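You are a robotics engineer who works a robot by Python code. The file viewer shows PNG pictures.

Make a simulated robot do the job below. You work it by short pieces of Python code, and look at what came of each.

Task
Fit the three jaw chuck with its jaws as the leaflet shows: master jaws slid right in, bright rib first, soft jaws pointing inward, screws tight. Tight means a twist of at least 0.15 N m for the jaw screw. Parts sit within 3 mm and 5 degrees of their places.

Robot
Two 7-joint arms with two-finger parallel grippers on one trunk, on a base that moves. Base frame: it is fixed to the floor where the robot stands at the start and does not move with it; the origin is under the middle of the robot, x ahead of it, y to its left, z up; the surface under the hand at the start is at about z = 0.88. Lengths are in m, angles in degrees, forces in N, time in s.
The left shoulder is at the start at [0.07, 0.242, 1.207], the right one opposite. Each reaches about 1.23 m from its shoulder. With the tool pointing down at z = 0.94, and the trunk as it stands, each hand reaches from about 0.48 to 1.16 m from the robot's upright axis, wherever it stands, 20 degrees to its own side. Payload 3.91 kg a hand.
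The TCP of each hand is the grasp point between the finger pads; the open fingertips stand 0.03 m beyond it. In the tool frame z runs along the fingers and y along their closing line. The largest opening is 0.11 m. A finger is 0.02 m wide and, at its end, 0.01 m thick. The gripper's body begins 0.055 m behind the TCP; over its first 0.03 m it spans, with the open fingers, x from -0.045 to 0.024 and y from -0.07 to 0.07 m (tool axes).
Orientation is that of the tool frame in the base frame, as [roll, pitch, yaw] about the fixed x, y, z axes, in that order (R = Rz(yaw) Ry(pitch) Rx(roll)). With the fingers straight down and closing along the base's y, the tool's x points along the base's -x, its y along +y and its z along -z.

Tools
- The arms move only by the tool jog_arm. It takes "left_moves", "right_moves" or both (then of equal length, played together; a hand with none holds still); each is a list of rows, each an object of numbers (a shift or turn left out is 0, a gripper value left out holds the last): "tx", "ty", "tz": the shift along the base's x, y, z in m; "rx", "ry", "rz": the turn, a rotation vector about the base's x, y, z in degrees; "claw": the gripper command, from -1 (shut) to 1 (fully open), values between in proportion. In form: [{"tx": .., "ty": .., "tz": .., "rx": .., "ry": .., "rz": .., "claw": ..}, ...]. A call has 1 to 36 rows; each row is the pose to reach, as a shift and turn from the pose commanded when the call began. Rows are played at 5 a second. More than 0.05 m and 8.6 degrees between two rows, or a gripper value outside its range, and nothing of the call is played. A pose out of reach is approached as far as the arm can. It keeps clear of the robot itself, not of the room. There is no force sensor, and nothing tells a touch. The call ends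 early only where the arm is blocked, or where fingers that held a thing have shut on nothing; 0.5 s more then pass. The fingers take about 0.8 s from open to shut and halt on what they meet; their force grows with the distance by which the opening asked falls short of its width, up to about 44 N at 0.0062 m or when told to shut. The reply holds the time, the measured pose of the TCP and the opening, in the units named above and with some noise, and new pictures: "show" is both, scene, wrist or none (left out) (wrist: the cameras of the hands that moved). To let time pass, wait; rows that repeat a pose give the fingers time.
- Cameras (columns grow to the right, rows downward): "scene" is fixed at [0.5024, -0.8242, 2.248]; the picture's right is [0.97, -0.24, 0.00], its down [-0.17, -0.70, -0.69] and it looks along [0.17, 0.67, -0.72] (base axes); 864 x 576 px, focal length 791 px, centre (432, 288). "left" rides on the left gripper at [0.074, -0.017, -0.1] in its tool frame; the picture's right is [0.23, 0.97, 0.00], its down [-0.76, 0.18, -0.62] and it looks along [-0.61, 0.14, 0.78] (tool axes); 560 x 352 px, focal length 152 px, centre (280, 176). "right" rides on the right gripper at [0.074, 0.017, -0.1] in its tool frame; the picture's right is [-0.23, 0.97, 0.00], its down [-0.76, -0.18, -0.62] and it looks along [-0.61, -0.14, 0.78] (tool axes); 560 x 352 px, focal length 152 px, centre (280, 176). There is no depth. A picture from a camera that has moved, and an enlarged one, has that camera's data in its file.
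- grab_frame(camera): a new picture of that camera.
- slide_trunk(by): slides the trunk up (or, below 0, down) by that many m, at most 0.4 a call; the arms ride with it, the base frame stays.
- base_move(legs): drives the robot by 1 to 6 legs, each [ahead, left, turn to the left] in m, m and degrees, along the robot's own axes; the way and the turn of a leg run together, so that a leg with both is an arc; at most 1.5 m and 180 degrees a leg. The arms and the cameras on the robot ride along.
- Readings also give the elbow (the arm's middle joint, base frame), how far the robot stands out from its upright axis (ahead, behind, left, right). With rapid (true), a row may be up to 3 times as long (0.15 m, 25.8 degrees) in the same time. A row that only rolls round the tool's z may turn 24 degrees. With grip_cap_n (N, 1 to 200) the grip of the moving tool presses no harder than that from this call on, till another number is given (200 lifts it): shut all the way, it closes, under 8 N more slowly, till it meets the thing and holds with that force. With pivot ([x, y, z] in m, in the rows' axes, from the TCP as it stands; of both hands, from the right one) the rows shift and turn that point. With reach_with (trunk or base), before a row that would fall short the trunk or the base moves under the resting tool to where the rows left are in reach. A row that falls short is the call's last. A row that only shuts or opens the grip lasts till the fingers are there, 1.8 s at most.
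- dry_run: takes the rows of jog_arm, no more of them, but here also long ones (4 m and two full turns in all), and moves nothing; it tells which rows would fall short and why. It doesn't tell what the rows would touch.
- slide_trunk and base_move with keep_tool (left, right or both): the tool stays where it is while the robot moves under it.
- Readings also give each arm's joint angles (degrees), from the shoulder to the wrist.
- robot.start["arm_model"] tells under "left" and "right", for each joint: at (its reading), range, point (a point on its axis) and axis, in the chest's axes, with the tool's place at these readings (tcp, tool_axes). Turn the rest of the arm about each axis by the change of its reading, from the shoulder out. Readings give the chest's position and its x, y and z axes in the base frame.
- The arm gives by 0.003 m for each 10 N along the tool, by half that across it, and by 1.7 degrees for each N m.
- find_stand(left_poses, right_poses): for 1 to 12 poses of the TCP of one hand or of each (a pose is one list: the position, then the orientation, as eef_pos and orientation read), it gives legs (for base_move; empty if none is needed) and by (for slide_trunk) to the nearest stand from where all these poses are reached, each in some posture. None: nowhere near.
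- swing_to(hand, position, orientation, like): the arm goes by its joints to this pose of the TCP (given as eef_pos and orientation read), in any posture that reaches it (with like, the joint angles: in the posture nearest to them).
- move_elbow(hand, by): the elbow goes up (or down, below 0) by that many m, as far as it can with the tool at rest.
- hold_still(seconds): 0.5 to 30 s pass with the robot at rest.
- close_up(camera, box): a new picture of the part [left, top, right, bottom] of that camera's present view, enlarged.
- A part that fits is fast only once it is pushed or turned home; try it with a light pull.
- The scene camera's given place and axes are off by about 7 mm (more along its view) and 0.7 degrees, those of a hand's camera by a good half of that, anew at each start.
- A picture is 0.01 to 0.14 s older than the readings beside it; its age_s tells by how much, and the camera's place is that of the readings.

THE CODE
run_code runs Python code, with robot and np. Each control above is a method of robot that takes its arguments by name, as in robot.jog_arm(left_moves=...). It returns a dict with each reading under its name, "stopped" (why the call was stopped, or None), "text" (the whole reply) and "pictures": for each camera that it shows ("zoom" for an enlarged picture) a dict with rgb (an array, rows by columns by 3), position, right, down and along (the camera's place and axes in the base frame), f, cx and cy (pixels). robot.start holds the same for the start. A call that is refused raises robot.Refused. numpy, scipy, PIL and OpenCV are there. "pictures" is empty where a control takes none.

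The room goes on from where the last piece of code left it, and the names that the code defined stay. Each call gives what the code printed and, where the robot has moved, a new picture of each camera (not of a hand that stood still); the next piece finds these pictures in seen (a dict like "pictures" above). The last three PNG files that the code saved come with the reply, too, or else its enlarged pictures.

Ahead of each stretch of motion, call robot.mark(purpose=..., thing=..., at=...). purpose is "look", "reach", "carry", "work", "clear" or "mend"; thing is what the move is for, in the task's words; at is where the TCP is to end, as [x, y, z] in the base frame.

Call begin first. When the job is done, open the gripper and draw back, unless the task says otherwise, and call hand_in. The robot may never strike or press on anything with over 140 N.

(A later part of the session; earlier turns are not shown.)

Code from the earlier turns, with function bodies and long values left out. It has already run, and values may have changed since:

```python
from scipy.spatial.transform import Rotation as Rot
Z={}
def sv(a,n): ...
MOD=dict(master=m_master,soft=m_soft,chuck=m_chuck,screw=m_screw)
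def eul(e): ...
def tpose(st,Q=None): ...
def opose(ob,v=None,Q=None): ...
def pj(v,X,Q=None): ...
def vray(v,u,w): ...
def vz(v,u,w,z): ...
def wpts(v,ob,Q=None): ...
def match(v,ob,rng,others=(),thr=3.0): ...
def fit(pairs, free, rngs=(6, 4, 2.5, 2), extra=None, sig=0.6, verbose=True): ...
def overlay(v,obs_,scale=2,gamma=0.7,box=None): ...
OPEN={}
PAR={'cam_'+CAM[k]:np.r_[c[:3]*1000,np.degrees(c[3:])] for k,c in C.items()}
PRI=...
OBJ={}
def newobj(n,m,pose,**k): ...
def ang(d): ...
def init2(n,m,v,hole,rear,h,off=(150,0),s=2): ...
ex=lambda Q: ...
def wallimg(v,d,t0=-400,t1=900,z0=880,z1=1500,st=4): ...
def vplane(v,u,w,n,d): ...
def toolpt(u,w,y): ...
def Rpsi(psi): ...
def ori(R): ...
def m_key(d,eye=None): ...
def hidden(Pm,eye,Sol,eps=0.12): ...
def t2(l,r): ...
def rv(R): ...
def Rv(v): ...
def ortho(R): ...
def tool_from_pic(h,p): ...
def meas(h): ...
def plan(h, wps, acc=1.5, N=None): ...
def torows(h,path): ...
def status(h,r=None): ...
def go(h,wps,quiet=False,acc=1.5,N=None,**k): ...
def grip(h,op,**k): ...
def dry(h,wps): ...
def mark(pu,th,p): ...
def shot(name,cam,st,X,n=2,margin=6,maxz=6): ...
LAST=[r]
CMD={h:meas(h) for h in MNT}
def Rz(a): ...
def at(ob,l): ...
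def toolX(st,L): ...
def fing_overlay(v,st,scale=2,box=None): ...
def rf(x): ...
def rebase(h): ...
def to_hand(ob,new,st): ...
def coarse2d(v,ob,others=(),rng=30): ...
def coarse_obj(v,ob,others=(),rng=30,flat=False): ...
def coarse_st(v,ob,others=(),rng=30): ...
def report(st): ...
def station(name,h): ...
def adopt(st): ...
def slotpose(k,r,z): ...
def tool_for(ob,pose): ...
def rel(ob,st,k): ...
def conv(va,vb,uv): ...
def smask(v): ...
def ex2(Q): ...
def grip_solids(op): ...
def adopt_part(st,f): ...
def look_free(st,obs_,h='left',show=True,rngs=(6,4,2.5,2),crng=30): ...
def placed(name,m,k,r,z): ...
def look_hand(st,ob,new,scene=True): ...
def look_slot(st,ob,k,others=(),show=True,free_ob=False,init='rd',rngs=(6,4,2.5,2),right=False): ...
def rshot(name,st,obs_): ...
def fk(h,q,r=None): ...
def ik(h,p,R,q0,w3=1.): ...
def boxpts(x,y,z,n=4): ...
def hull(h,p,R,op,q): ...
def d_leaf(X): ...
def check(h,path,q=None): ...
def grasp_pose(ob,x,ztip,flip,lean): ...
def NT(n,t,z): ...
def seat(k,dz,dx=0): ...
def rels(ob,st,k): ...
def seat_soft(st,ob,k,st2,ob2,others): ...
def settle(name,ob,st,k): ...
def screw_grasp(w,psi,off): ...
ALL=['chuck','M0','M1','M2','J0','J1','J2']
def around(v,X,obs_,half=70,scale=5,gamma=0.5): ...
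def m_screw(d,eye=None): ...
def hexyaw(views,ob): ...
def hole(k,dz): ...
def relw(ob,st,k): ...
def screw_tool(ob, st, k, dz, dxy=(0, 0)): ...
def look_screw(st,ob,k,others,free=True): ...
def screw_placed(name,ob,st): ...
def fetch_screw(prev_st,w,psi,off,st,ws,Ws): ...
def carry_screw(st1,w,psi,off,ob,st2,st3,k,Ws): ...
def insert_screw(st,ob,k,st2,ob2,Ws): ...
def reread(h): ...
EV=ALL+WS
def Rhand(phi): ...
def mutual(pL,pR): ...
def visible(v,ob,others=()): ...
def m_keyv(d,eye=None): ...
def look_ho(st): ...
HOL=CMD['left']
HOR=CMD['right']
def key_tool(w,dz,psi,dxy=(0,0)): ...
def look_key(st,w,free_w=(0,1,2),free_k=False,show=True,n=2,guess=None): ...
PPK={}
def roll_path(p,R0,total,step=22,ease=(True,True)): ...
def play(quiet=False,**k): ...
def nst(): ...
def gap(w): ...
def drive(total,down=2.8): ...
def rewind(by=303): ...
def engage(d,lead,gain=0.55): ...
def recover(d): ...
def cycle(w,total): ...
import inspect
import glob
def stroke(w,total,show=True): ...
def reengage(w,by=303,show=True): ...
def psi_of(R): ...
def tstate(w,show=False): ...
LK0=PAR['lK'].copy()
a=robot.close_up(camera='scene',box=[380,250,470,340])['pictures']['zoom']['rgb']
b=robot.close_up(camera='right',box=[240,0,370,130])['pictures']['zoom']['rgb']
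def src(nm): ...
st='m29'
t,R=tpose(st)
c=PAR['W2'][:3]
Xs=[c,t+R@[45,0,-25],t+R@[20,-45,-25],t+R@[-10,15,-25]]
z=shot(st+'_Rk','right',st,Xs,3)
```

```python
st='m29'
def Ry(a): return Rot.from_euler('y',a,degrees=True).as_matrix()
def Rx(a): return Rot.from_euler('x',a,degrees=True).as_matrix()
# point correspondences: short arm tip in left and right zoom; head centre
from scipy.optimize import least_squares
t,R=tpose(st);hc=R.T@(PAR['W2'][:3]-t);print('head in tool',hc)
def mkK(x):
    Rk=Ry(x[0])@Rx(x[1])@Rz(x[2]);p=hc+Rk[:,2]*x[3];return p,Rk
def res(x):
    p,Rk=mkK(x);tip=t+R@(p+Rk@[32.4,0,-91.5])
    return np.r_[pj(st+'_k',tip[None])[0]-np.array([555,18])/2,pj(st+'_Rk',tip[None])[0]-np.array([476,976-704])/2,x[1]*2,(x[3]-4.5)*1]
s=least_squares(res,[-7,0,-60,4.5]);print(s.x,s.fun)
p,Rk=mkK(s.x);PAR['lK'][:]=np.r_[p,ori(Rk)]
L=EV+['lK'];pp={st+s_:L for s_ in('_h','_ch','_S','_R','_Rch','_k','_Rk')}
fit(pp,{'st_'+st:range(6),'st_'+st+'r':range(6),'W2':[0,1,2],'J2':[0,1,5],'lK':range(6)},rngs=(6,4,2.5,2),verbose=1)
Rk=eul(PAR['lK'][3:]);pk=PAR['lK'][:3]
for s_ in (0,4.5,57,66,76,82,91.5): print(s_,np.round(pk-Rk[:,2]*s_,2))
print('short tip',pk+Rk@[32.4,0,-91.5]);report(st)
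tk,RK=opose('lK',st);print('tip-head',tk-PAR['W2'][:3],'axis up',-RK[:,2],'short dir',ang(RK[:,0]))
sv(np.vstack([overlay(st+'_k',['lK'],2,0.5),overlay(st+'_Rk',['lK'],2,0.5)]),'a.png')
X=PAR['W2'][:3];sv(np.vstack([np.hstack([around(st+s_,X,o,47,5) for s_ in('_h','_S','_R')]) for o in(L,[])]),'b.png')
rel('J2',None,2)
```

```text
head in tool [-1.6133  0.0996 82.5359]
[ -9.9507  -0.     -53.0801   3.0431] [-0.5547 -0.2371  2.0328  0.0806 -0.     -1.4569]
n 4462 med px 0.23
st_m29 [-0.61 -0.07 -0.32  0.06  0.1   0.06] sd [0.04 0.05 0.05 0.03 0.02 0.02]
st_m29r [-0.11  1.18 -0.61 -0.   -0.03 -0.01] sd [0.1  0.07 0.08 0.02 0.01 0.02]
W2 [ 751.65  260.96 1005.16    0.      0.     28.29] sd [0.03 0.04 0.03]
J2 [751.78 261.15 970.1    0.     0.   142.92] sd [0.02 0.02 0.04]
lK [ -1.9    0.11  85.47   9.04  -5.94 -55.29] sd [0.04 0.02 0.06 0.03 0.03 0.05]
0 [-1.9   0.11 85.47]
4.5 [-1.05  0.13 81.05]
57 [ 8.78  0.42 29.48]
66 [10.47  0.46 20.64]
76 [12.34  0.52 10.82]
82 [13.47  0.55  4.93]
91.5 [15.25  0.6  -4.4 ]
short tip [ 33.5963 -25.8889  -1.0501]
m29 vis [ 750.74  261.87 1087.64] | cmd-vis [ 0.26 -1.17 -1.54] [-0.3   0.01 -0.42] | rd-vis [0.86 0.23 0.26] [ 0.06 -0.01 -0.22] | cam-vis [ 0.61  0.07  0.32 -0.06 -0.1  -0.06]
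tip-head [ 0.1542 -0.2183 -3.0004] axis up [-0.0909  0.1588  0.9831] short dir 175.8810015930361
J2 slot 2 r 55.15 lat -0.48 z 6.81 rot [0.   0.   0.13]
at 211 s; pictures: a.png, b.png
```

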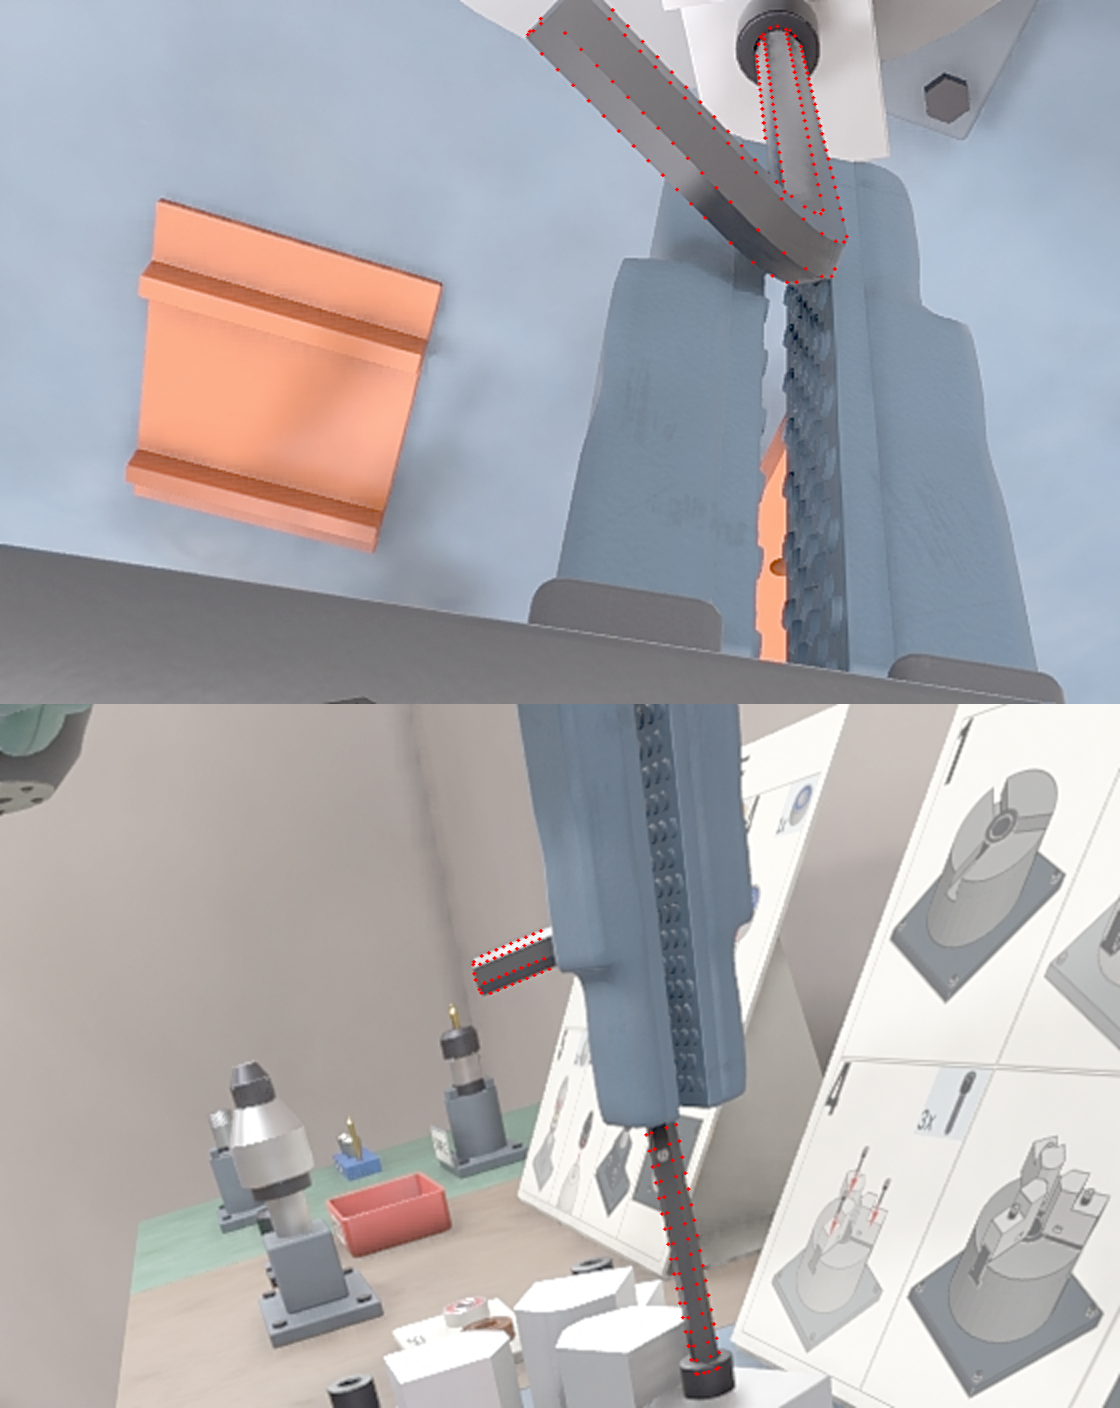

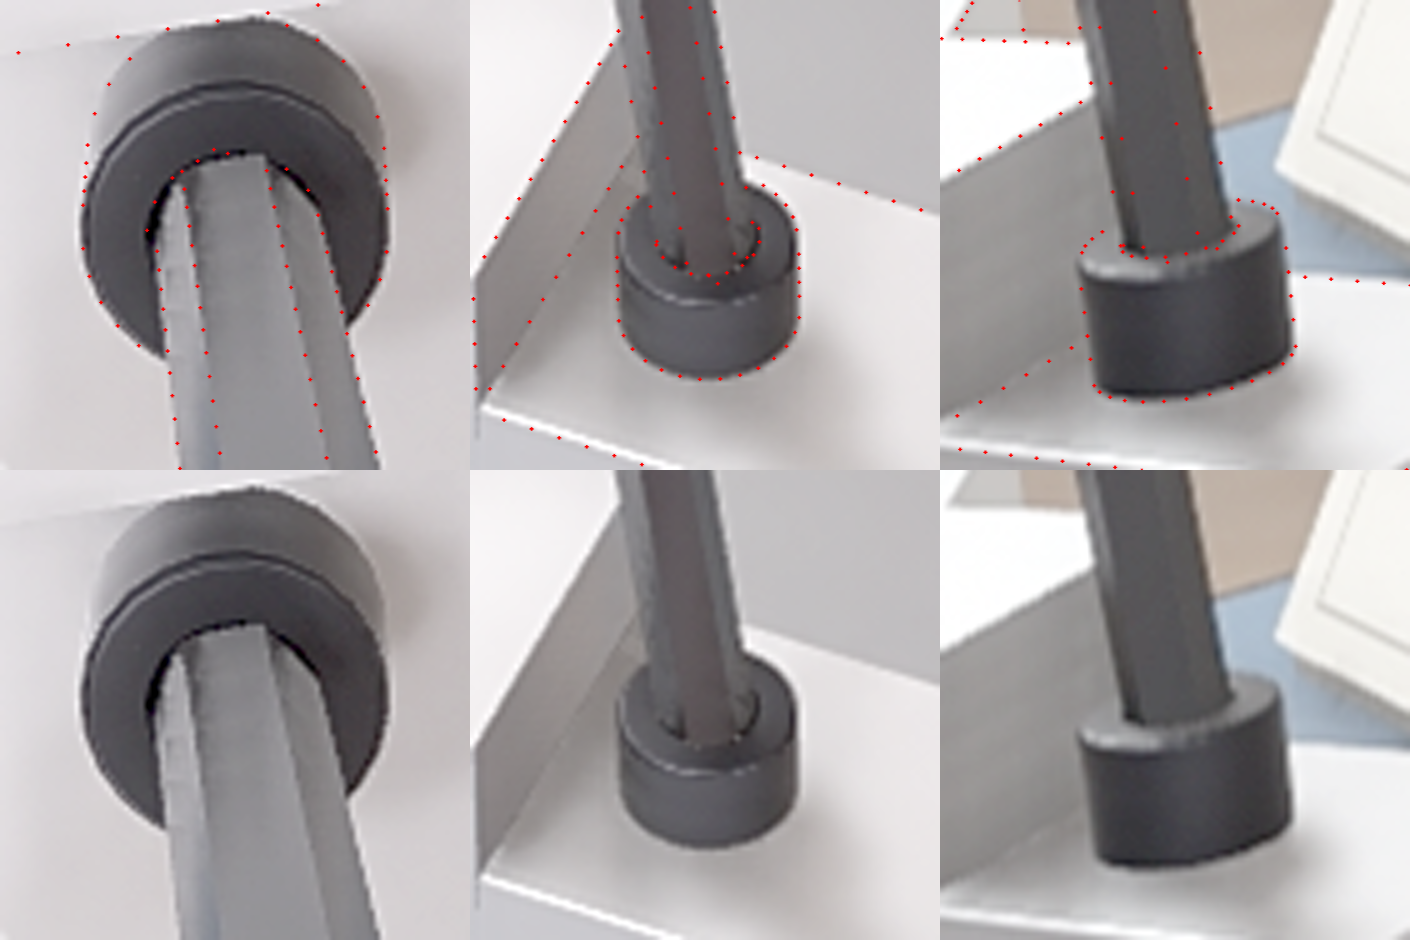

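```python
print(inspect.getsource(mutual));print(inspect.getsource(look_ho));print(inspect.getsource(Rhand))
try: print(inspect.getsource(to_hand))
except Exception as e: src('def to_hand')
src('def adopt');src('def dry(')
tk,RK=opose('lK','m29');up=-RK[:,2]
fw=RK@Rz(60)@np.array([1.,0,0]);print('pad plane dir',fw,ang(fw))
fw=RK@Rz(58)@np.array([1.,0,0])
RR=np.stack([up,np.cross(fw,up),fw],1);print(np.round(RR,3),np.round(Rhand(118),3))
gp=tk+up*(1030-tk[2])/up[2];pR=gp-fw*20;print(gp,pR)
report('m29r');print(CMD['right'][0])
off=CMD['right'][0]-tpose('m29r')[0]
wps=[dict(p=pR+off-fw*55,R=RR,op=22,v=35,b=25),dict(p=pR+off,R=RR,op=22,v=14)]
dry('right',wps);pth=plan('right',wps);print(len(pth));print(mutual([(CMD['left'][0],CMD['left'][1],5)]*len(pth),pth))
```

```text
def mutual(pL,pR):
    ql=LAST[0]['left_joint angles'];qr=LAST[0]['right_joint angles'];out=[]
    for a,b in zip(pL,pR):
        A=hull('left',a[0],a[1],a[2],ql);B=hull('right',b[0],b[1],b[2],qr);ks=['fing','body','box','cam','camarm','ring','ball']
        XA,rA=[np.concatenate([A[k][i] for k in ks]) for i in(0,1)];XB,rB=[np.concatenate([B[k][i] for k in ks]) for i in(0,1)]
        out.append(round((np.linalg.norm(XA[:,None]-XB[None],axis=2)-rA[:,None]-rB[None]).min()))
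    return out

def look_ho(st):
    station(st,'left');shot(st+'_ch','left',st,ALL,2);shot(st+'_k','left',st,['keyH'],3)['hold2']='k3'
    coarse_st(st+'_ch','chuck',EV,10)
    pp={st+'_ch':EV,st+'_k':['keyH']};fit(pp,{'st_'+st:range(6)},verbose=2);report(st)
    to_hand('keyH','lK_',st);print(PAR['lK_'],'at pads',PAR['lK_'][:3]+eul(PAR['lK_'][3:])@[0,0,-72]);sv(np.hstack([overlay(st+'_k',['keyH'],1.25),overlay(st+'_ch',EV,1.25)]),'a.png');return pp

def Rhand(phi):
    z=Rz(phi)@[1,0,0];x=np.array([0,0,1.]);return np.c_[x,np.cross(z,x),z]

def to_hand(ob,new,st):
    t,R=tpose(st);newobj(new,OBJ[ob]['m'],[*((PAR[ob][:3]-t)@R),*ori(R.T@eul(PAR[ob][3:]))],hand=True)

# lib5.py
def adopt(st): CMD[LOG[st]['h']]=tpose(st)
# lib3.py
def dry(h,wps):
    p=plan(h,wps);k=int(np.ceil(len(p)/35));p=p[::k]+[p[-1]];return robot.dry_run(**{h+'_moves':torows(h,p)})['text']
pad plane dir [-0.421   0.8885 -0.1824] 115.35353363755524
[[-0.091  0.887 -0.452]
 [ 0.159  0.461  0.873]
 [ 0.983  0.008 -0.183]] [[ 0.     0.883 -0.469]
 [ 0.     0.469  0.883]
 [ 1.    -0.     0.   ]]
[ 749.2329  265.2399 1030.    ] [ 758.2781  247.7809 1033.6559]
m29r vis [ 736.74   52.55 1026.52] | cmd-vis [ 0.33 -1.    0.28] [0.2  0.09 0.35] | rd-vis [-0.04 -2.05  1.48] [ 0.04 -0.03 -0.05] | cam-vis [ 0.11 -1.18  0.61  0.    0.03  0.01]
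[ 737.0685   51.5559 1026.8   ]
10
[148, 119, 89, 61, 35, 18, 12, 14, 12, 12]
at 211 s; pictures: scene
```

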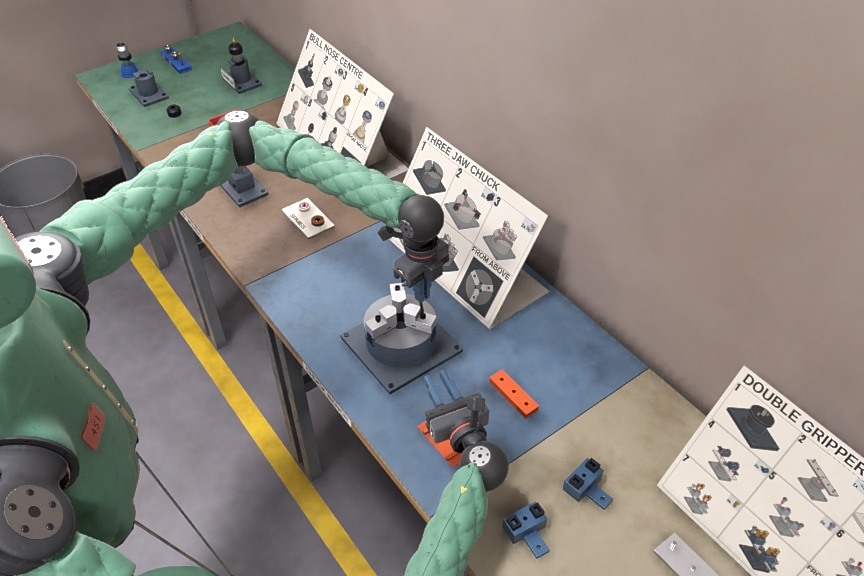

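```python
print(dry('right',wps));print(check('right',pth))
def mut2(a,b):
    ql=LAST[0]['left_joint angles'];qr=LAST[0]['right_joint angles']
    A=hull('left',a[0],a[1],a[2],ql);B=hull('right',b[0],b[1],b[2],qr);ks=['fing','body','box','cam','camarm','ring','ball'];o=[]
    for i in ks:
        for j in ks: o.append((round(float((np.linalg.norm(A[i][0][:,None]-B[j][0][None],axis=2)-A[i][1][:,None]-B[j][1][None]).min())),i,j))
    return sorted(o)[:5]
for b in pth[-5:]: print(mut2((*CMD['left'],5),b))
# after straightening
dR=Rot.align_vectors([[0,0,1.]],[up])[0].as_matrix();piv=tk+up*1.5
pR2=piv+dR@(pR-piv);RR2=dR@RR;print(pR2,np.round(RR2,3))
for ps in(-60,-40,-20,-4): print(ps,mut2((CMD['left'][0],Rpsi(ps),32),(pR2,RR2,5)))
print('handover ref',mut2((*HOL,20) if isinstance(HOL,tuple) else HOL,(*HOR,5)))
```

```text
every row is in reach
10 {} [ 52.   7. -54.  75. -62.  71. -72.]
[ 51.8939   7.1341 -54.2544  75.2163 -61.7291  70.8627 -72.3659]
[(18, 'fing', 'fing'), (87, 'box', 'cam'), (89, 'box', 'body'), (90, 'box', 'fing'), (94, 'body', 'fing')]
[(12, 'fing', 'fing'), (74, 'box', 'cam'), (82, 'box', 'body'), (84, 'fing', 'body'), (88, 'fing', 'box')]
[(14, 'fing', 'fing'), (60, 'box', 'cam'), (71, 'fing', 'body'), (75, 'fing', 'box'), (77, 'box', 'body')]
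[(12, 'fing', 'fing'), (48, 'box', 'cam'), (59, 'fing', 'body'), (64, 'fing', 'box'), (68, 'body', 'cam')]
[(12, 'fing', 'fing'), (44, 'box', 'cam'), (55, 'fing', 'body'), (59, 'fing', 'box'), (63, 'box', 'camarm')]
[ 760.8829  243.2299 1030.4526] [[-0.     0.888 -0.461]
 [ 0.     0.461  0.888]
 [ 1.    -0.     0.   ]]
-60 [(15, 'fing', 'fing'), (63, 'fing', 'body'), (68, 'fing', 'box'), (69, 'box', 'cam'), (88, 'body', 'cam')]
-40 [(15, 'fing', 'fing'), (54, 'fing', 'body'), (60, 'fing', 'box'), (67, 'box', 'cam'), (85, 'body', 'cam')]
-20 [(15, 'fing', 'fing'), (47, 'fing', 'body'), (53, 'fing', 'box'), (68, 'box', 'cam'), (69, 'body', 'cam')]
-4 [(15, 'fing', 'fing'), (44, 'fing', 'body'), (51, 'fing', 'box'), (58, 'body', 'cam'), (75, 'box', 'cam')]
handover ref [(24, 'fing', 'fing'), (53, 'fing', 'body'), (63, 'body', 'cam'), (63, 'fing', 'box'), (83, 'box', 'cam')]
at 211 s; pictures: scene
```

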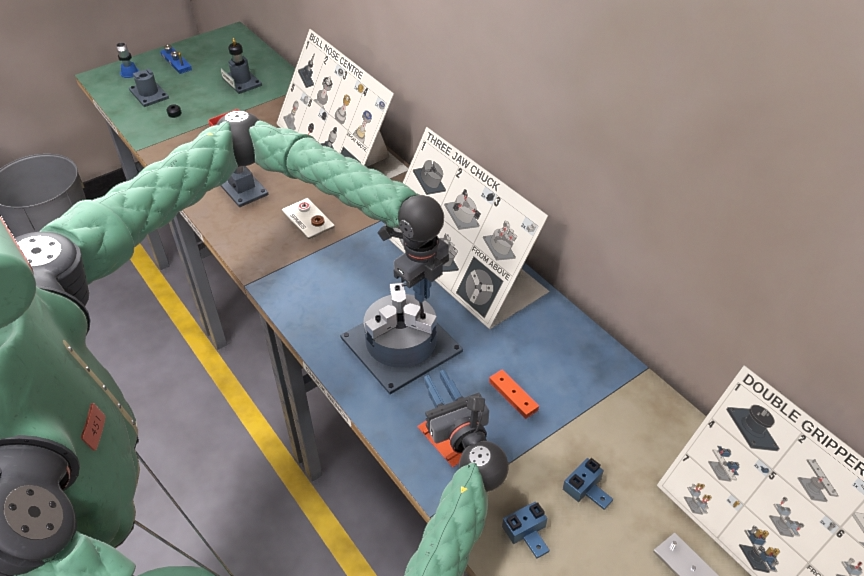

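```python
gp=tk+up*(1028.5-tk[2])/up[2];pR=gp-fw*20
fh=fw*[1,1,0];fh/=np.linalg.norm(fh)
RWAIT=CMD['right']
mark('mend','hex key',pR)
go('right',[dict(p=pR+off-fh*55,R=RR,op=22,v=28,b=25),dict(p=pR+off,R=RR,op=22,v=13)],acc=2)
def look2(w,free=('lK',),guessR=None,show=True,n=2,rngs=(5,3,2),extra_obj=()):
    st=nst();station(st,'left');sr=st+'r';station(sr,'right')
    for s_ in(st,sr): PAR['st_'+s_][:]=(PAR['st_'+s_]+PRI['st_'+s_][0])/2
    c=PAR[w][:3];K=free[0] if free else 'lK';L=EV+[K]
    shot(st+'_h','left',st,[c,c+[0,0,50],c-[0,0,25]],n);shot(st+'_k','left',st,[K],n);shot(st+'_ch','left',st,ALL,n);shot(st+'_S','scene',st,ALL+[K],n+1)
    for nm in('_h','_k','_ch','_S'): Z[st+nm]['hold2']=sr
    for nm,X in(('_R',[K]),('_Rch',ALL)):
        z=shot(st+nm,'right',st,X,n);z['st']=sr;z['hold2']=sr
    coarse_st(st+'_ch','chuck',L,12);coarse_st(st+'_Rch','J1',L,12)
    fit({st+'_ch':ALL,st+'_Rch':ALL},{'st_'+st:range(6),'st_'+sr:range(6)},verbose=0,rngs=(5,3,2))
    pp={st+s_:L for s_ in('_h','_k','_ch','_S','_R','_Rch')}
    fr={'st_'+st:range(6),'st_'+sr:range(6),w:[0,1],'J'+w[1]:[0,1,5]}
    for o in free: fr[o]=range(6)
    fit(pp,fr,rngs=rngs,verbose=1);report(st);report(sr);PPK[st]=pp
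    t,R=opose(K,st);print('tip-head',np.round(t-PAR[w][:3],2),'up',np.round(-R[:,2],3),'short dir %.1f'%ang(R[:,0]))
    for s_,zz in((st,(0,57,82)),(sr,(17,37))):
        tt,tR=tpose(s_);print(s_,'key axis in tool',[np.round((t-R[:,2]*z_-tt)@tR,2) for z_ in zz],'op',OPEN[s_])
    if show: sv(np.vstack([np.hstack([overlay(st+a,L,1.3,.5),overlay(st+b,L,1.3,.5)]) for a,b in(('_k','_ch'),('_R','_Rch'))]),'a.png');sv(overlay(st+'_S',[K],1.3,.6),'b.png')
    return st
st=look2('W2')
```

```text
NOTE ["right joints allow a turn about the tool's z of: [310.0, -100.0]"]
right tcp [ 759.3   244.21 1032.38] psi -59.70 err [ 0.56 -2.33 -0.05] [ 0.09 -0.07 -0.06] op 21.9 J [57.2, 11.5, -63.8, 77.7, -52.2, 64.1, -75.8] rd-cam [ 1.3  0.9 -0.3]
n 3178 med px 0.20
st_m30 [ 0.17  0.81 -0.77 -0.01  0.03 -0.13] sd [0.04 0.05 0.04 0.03 0.02 0.02]
st_m30r [ 0.39  2.02 -0.52 -0.03 -0.13 -0.11] sd [0.04 0.05 0.06 0.03 0.03 0.02]
W2 [ 751.55  260.77 1005.16    0.      0.     28.29] sd [0.03 0.04]
J2 [751.81 260.96 970.1    0.     0.   142.96] sd [0.02 0.03 0.06]
lK [ -1.69   0.27  85.35   8.93  -5.92 -55.74] sd [0.08 0.03 0.07 0.04 0.04 0.05]
m30 vis [ 750.56  261.53 1087.58] | cmd-vis [ 0.43 -0.84 -1.48] [-0.28 -0.    0.1 ] | rd-vis [0.94 0.27 0.22] [-0.1  0.1  0. ] | cam-vis [-0.17 -0.81  0.77  0.01 -0.03  0.13]
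m30r vis [ 759.69  246.23 1031.86] | cmd-vis [-0.95  0.31  0.57] [-0.06  0.21  0.17] | rd-vis [ 0.91 -1.13  0.24] [0.16 0.1  0.16] | cam-vis [-0.39 -2.02  0.52  0.03  0.13  0.11]
tip-head [ 0.09 -0.15 -2.93] up [-0.09   0.158  0.983] short dir 175.8
m30 key axis in tool [array([-1.69,  0.27, 85.35]), array([ 8.89,  0.45, 29.34]), array([13.54,  0.54,  4.77])] op 5.0
m30r key axis in tool [array([-9.1 , -0.83, 21.6 ]), array([10.9 , -0.77, 21.56])] op 21.9
at 214 s; pictures: scene, right, a.png, b.png
```

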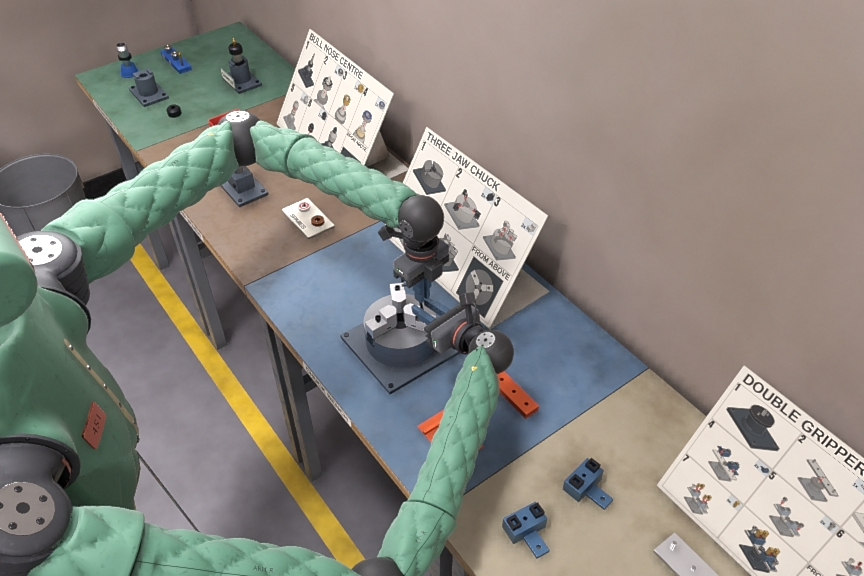

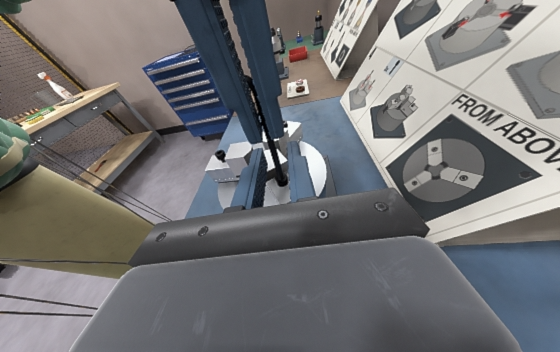

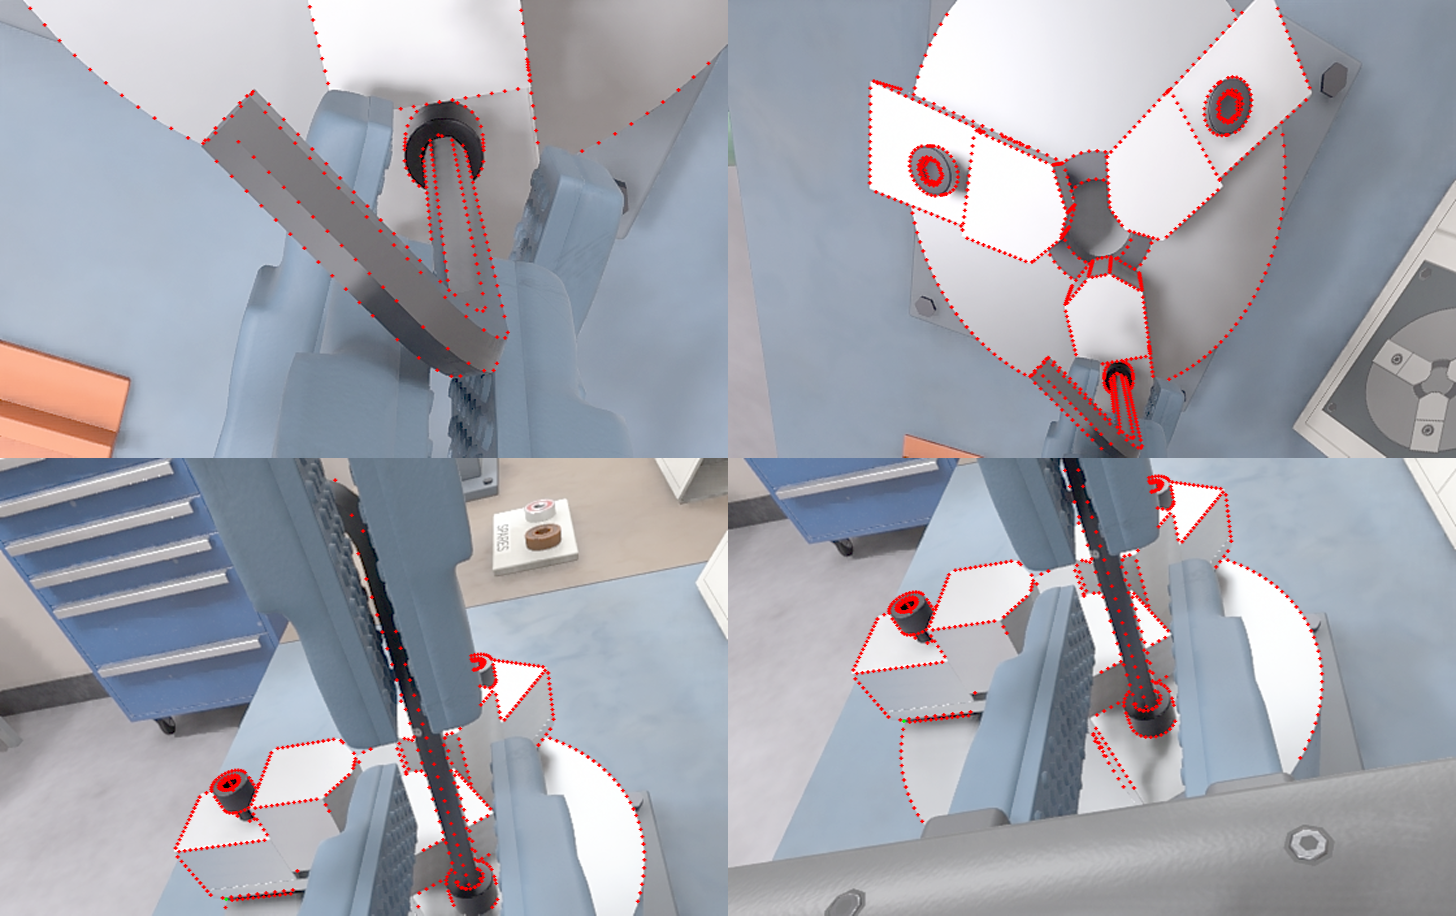

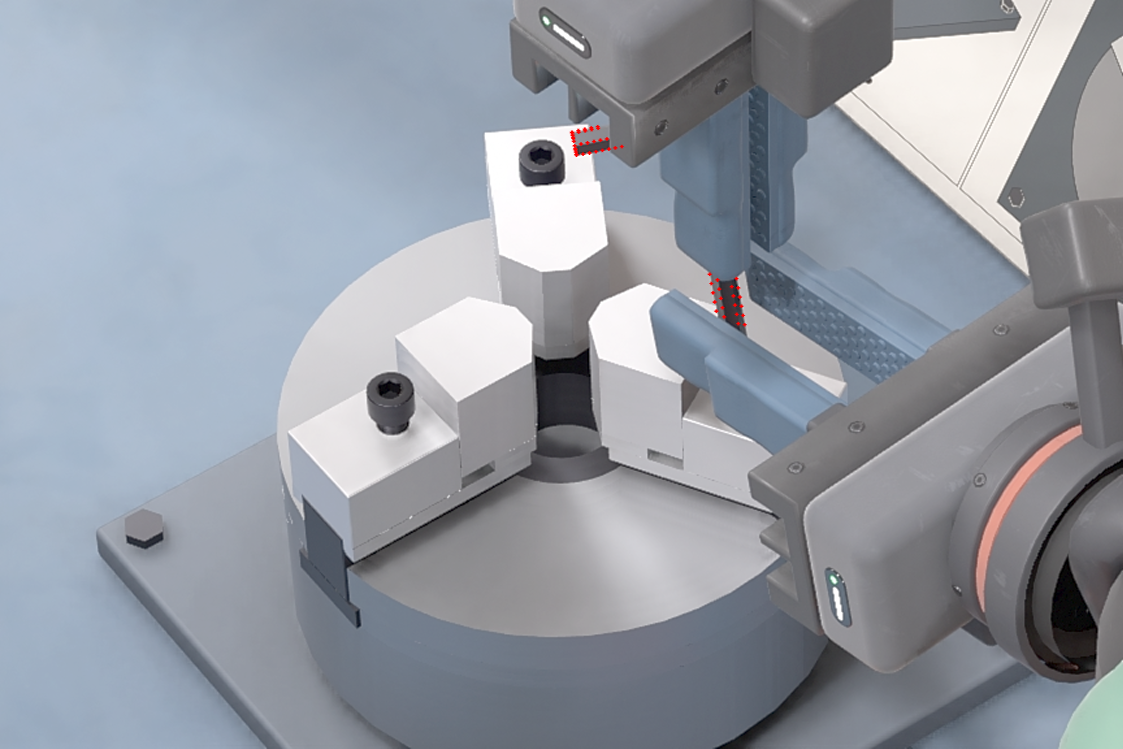

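```python
p0,R0=CMD['right'];p1=p0+R0@[0,-1.0,0]
play(right=[(p1,R0,14),(p1,R0,0)])
st=look2('W2')
```

```text
NOTE ["right joints allow a turn about the tool's z of: [310.0, -100.0]"]
right tcp [ 759.1   243.69 1032.41] psi -58.91 err [ 1.25 -2.39 -0.02] [ 0.09 -0.26 -0.15] op 4.7 J [57.2, 11.5, -63.9, 77.9, -52.2, 64.0, -75.8] rd-cam [-1.4  1.5  0.2]
n 2894 med px 0.21
st_m31 [ 0.25  0.86 -0.77 -0.03  0.05 -0.12] sd [0.04 0.05 0.04 0.03 0.02 0.02]
st_m31r [-0.39  2.24 -0.59 -0.    0.07  0.04] sd [0.05 0.06 0.07 0.03 0.03 0.03]
W2 [ 751.55  260.72 1005.16    0.      0.     28.29] sd [0.1  0.05]
J2 [751.73 260.9  970.1    0.     0.   142.87] sd [0.02 0.03 0.05]
lK [ -1.99   0.53  85.3    8.99  -6.15 -55.87] sd [0.19 0.09 0.09 0.09 0.11 0.06]
m31 vis [ 750.56  261.47 1087.55] | cmd-vis [ 0.44 -0.77 -1.45] [-0.27 -0.05  0.13] | rd-vis [0.94 0.23 0.25] [-0.01  0.1   0.03] | cam-vis [-0.25 -0.86  0.77  0.03 -0.05  0.12]
m31r vis [ 758.71  245.93 1031.82] | cmd-vis [-0.85  0.15  0.61] [-0.09  0.18  0.11] | rd-vis [-1.01 -0.73  0.78] [ 0.06  0.01 -0.  ] | cam-vis [ 0.39 -2.24  0.59  0.   -0.07 -0.04]
tip-head [ 0.39 -0.32 -2.92] up [-0.094  0.159  0.983] short dir 175.9
m31 key axis in tool [array([-1.99,  0.53, 85.3 ]), array([ 8.76,  0.54, 29.32]), array([13.48,  0.54,  4.77])] op 5.0
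m31r key axis in tool [array([-9.17,  0.32, 21.13]), array([10.83,  0.34, 21.15])] op 4.7
at 215 s; pictures: scene, right, a.png, b.png
```

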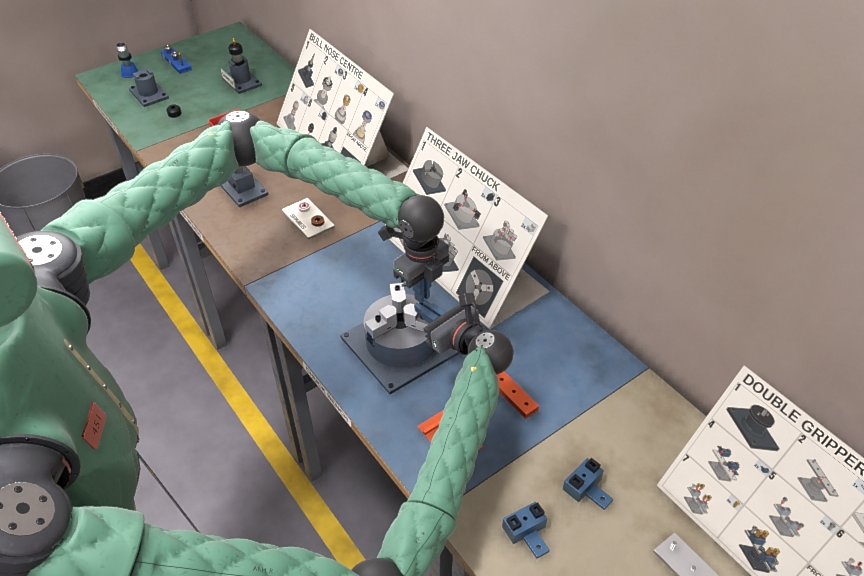

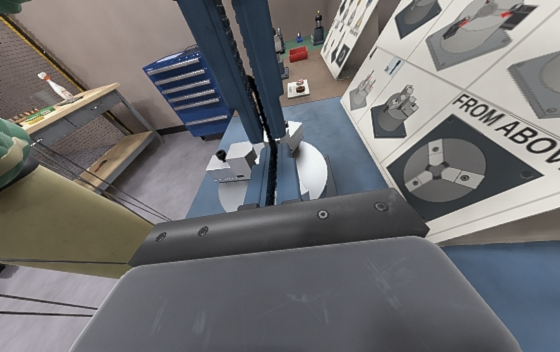

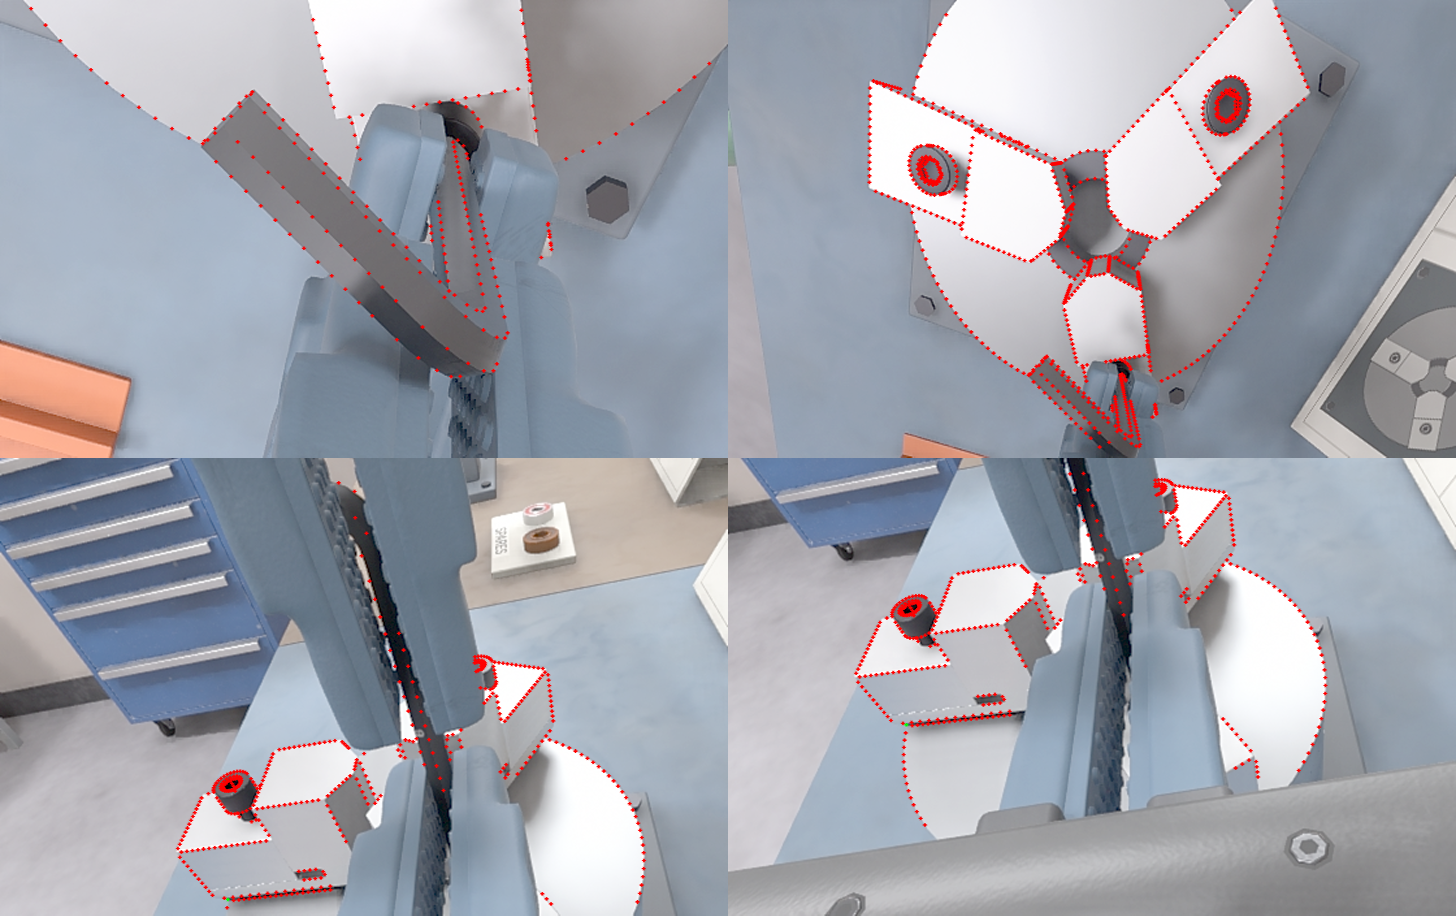

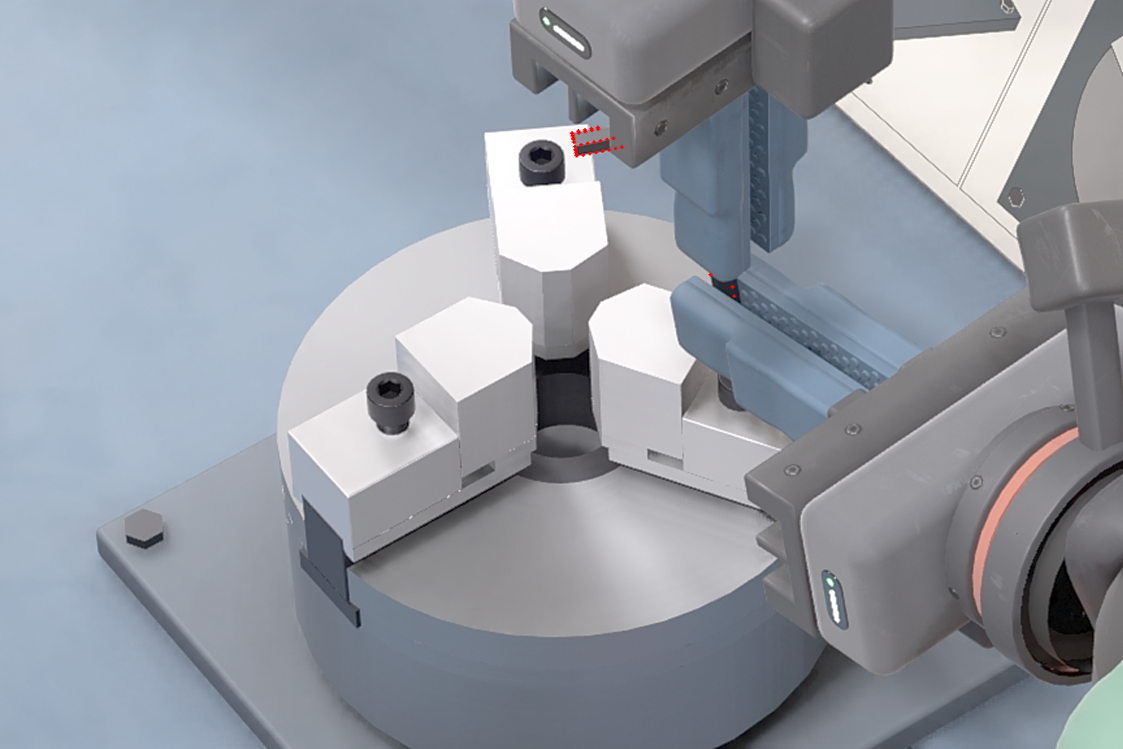

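```python
tk,RK=opose('lK','m30');up=-RK[:,2]
dR=Rot.align_vectors([[0,0,1.]],[up])[0];piv=tk+up*1.5
RK2=dR.as_matrix()@RK;az=ang(RK2[:,0]);print('az',az)
tk2=piv+dR.as_matrix()@(tk-piv)-[0,0,.7]
pL,RL=CMD['left'];pRr,RRr=CMD['right'];offR=pRr-tpose('m31r')[0]
mark('mend','hex key',pL)
grip('left',32)
psiT=az+1-180
pl=plan('left',[dict(p=pL+[0.6,0,1.0],R=Rpsi(psiT),op=26,w=8)]);N=len(pl)
ss=np.clip(np.arange(1,N+1)/6,0,1);ss=ss*ss*(3-2*ss)
pr=[]
for s_ in ss:
    D=Rot.from_rotvec(dR.as_rotvec()*s_).as_matrix();pr.append((piv+D@(pRr-offR-piv)+offR-[0,0,.7*s_],D@RRr,0))
print(N,mutual(pl,pr))
play(left=pl,right=pr)
newobj('keyS','keyv',[*tk2,*ori(Rz(1)@RK2)])
st=look2('W2',free=('keyS',),rngs=(8,5,3,2))
```

```text
az 175.4730991404766
left tcp [ 749.3   259.88 1086.46] psi -59.83 err [-1.7  -0.81  0.36] [-0.22  0.28 -0.03] op 32.3 J [81.0, 52.3, -79.8, 108.6, 85.5, -94.4, -4.3] rd-cam [ 0.8  0.6 -0.6]
9 [14, 15, 15, 16, 17, 18, 18, 18, 18]
NOTE ["left joints allow a turn about the tool's z of: [220.0, -120.0]", "right joints allow a turn about the tool's z of: [310.0, -100.0]"]
left tcp [ 751.45  259.98 1087.23] psi -3.40 err [-0.15 -0.72  0.13] [0.11 0.3  0.13] op 26.1 J [79.8, 51.9, -78.1, 108.5, 84.8, -95.6, 52.2] rd-cam [-0.2 -0.5  0.3]
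right tcp [ 760.74  240.05 1028.67] psi -90.18 err [ 0.37 -1.82  0.42] [-0.22 -0.21 -0.22] op 4.7 J [52.8, 10.2, -59.9, 75.7, -45.6, 65.3, -80.8] rd-cam [-0.   1.1 -0.9]
n 2985 med px 0.21
st_m32 [-0.07  0.4  -0.37 -0.   -0.02 -0.09] sd [0.04 0.05 0.05 0.02 0.02 0.02]
st_m32r [-0.04  1.66 -1.28 -0.02 -0.08 -0.04] sd [0.06 0.07 0.08 0.03 0.04 0.03]
W2 [ 751.27  260.52 1005.16    0.      0.     28.29] sd [0.07 0.15]
J2 [751.45 260.94 970.1    0.     0.   142.82] sd [0.02 0.03 0.06]
keyS [ 751.19  260.65 1001.18  180.19   -0.04  175.43] sd [0.13 0.05 0.08 0.05 0.08 0.05]
m32 vis [ 751.38  260.38 1086.87] | cmd-vis [0.22 0.32 0.23] [-0.11 -0.28 -0.04] | rd-vis [-0.18 -0.88  0.63] [ 0.01  0.02 -0.02] | cam-vis [ 0.07 -0.4   0.37  0.    0.02  0.09]
m32r vis [ 760.7   241.71 1027.39] | cmd-vis [-0.33  0.16  0.86] [0.24 0.29 0.26] | rd-vis [-0.   -0.61  0.41] [0.06 0.04 0.02] | cam-vis [ 0.04 -1.66  1.28  0.02  0.08  0.04]
tip-head [-0.07  0.13 -3.98] up [0.001 0.003 1.   ] short dir 175.4
m32 key axis in tool [array([-0.23,  0.12, 85.69]), array([ 0.02,  0.41, 28.69]), array([0.12, 0.53, 3.69])] op 26.1
m32r key axis in tool [array([-9.12,  0.24, 21.28]), array([10.88,  0.27, 21.24])] op 4.7
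at 218 s; pictures: scene, right, left, a.png, b.png
```

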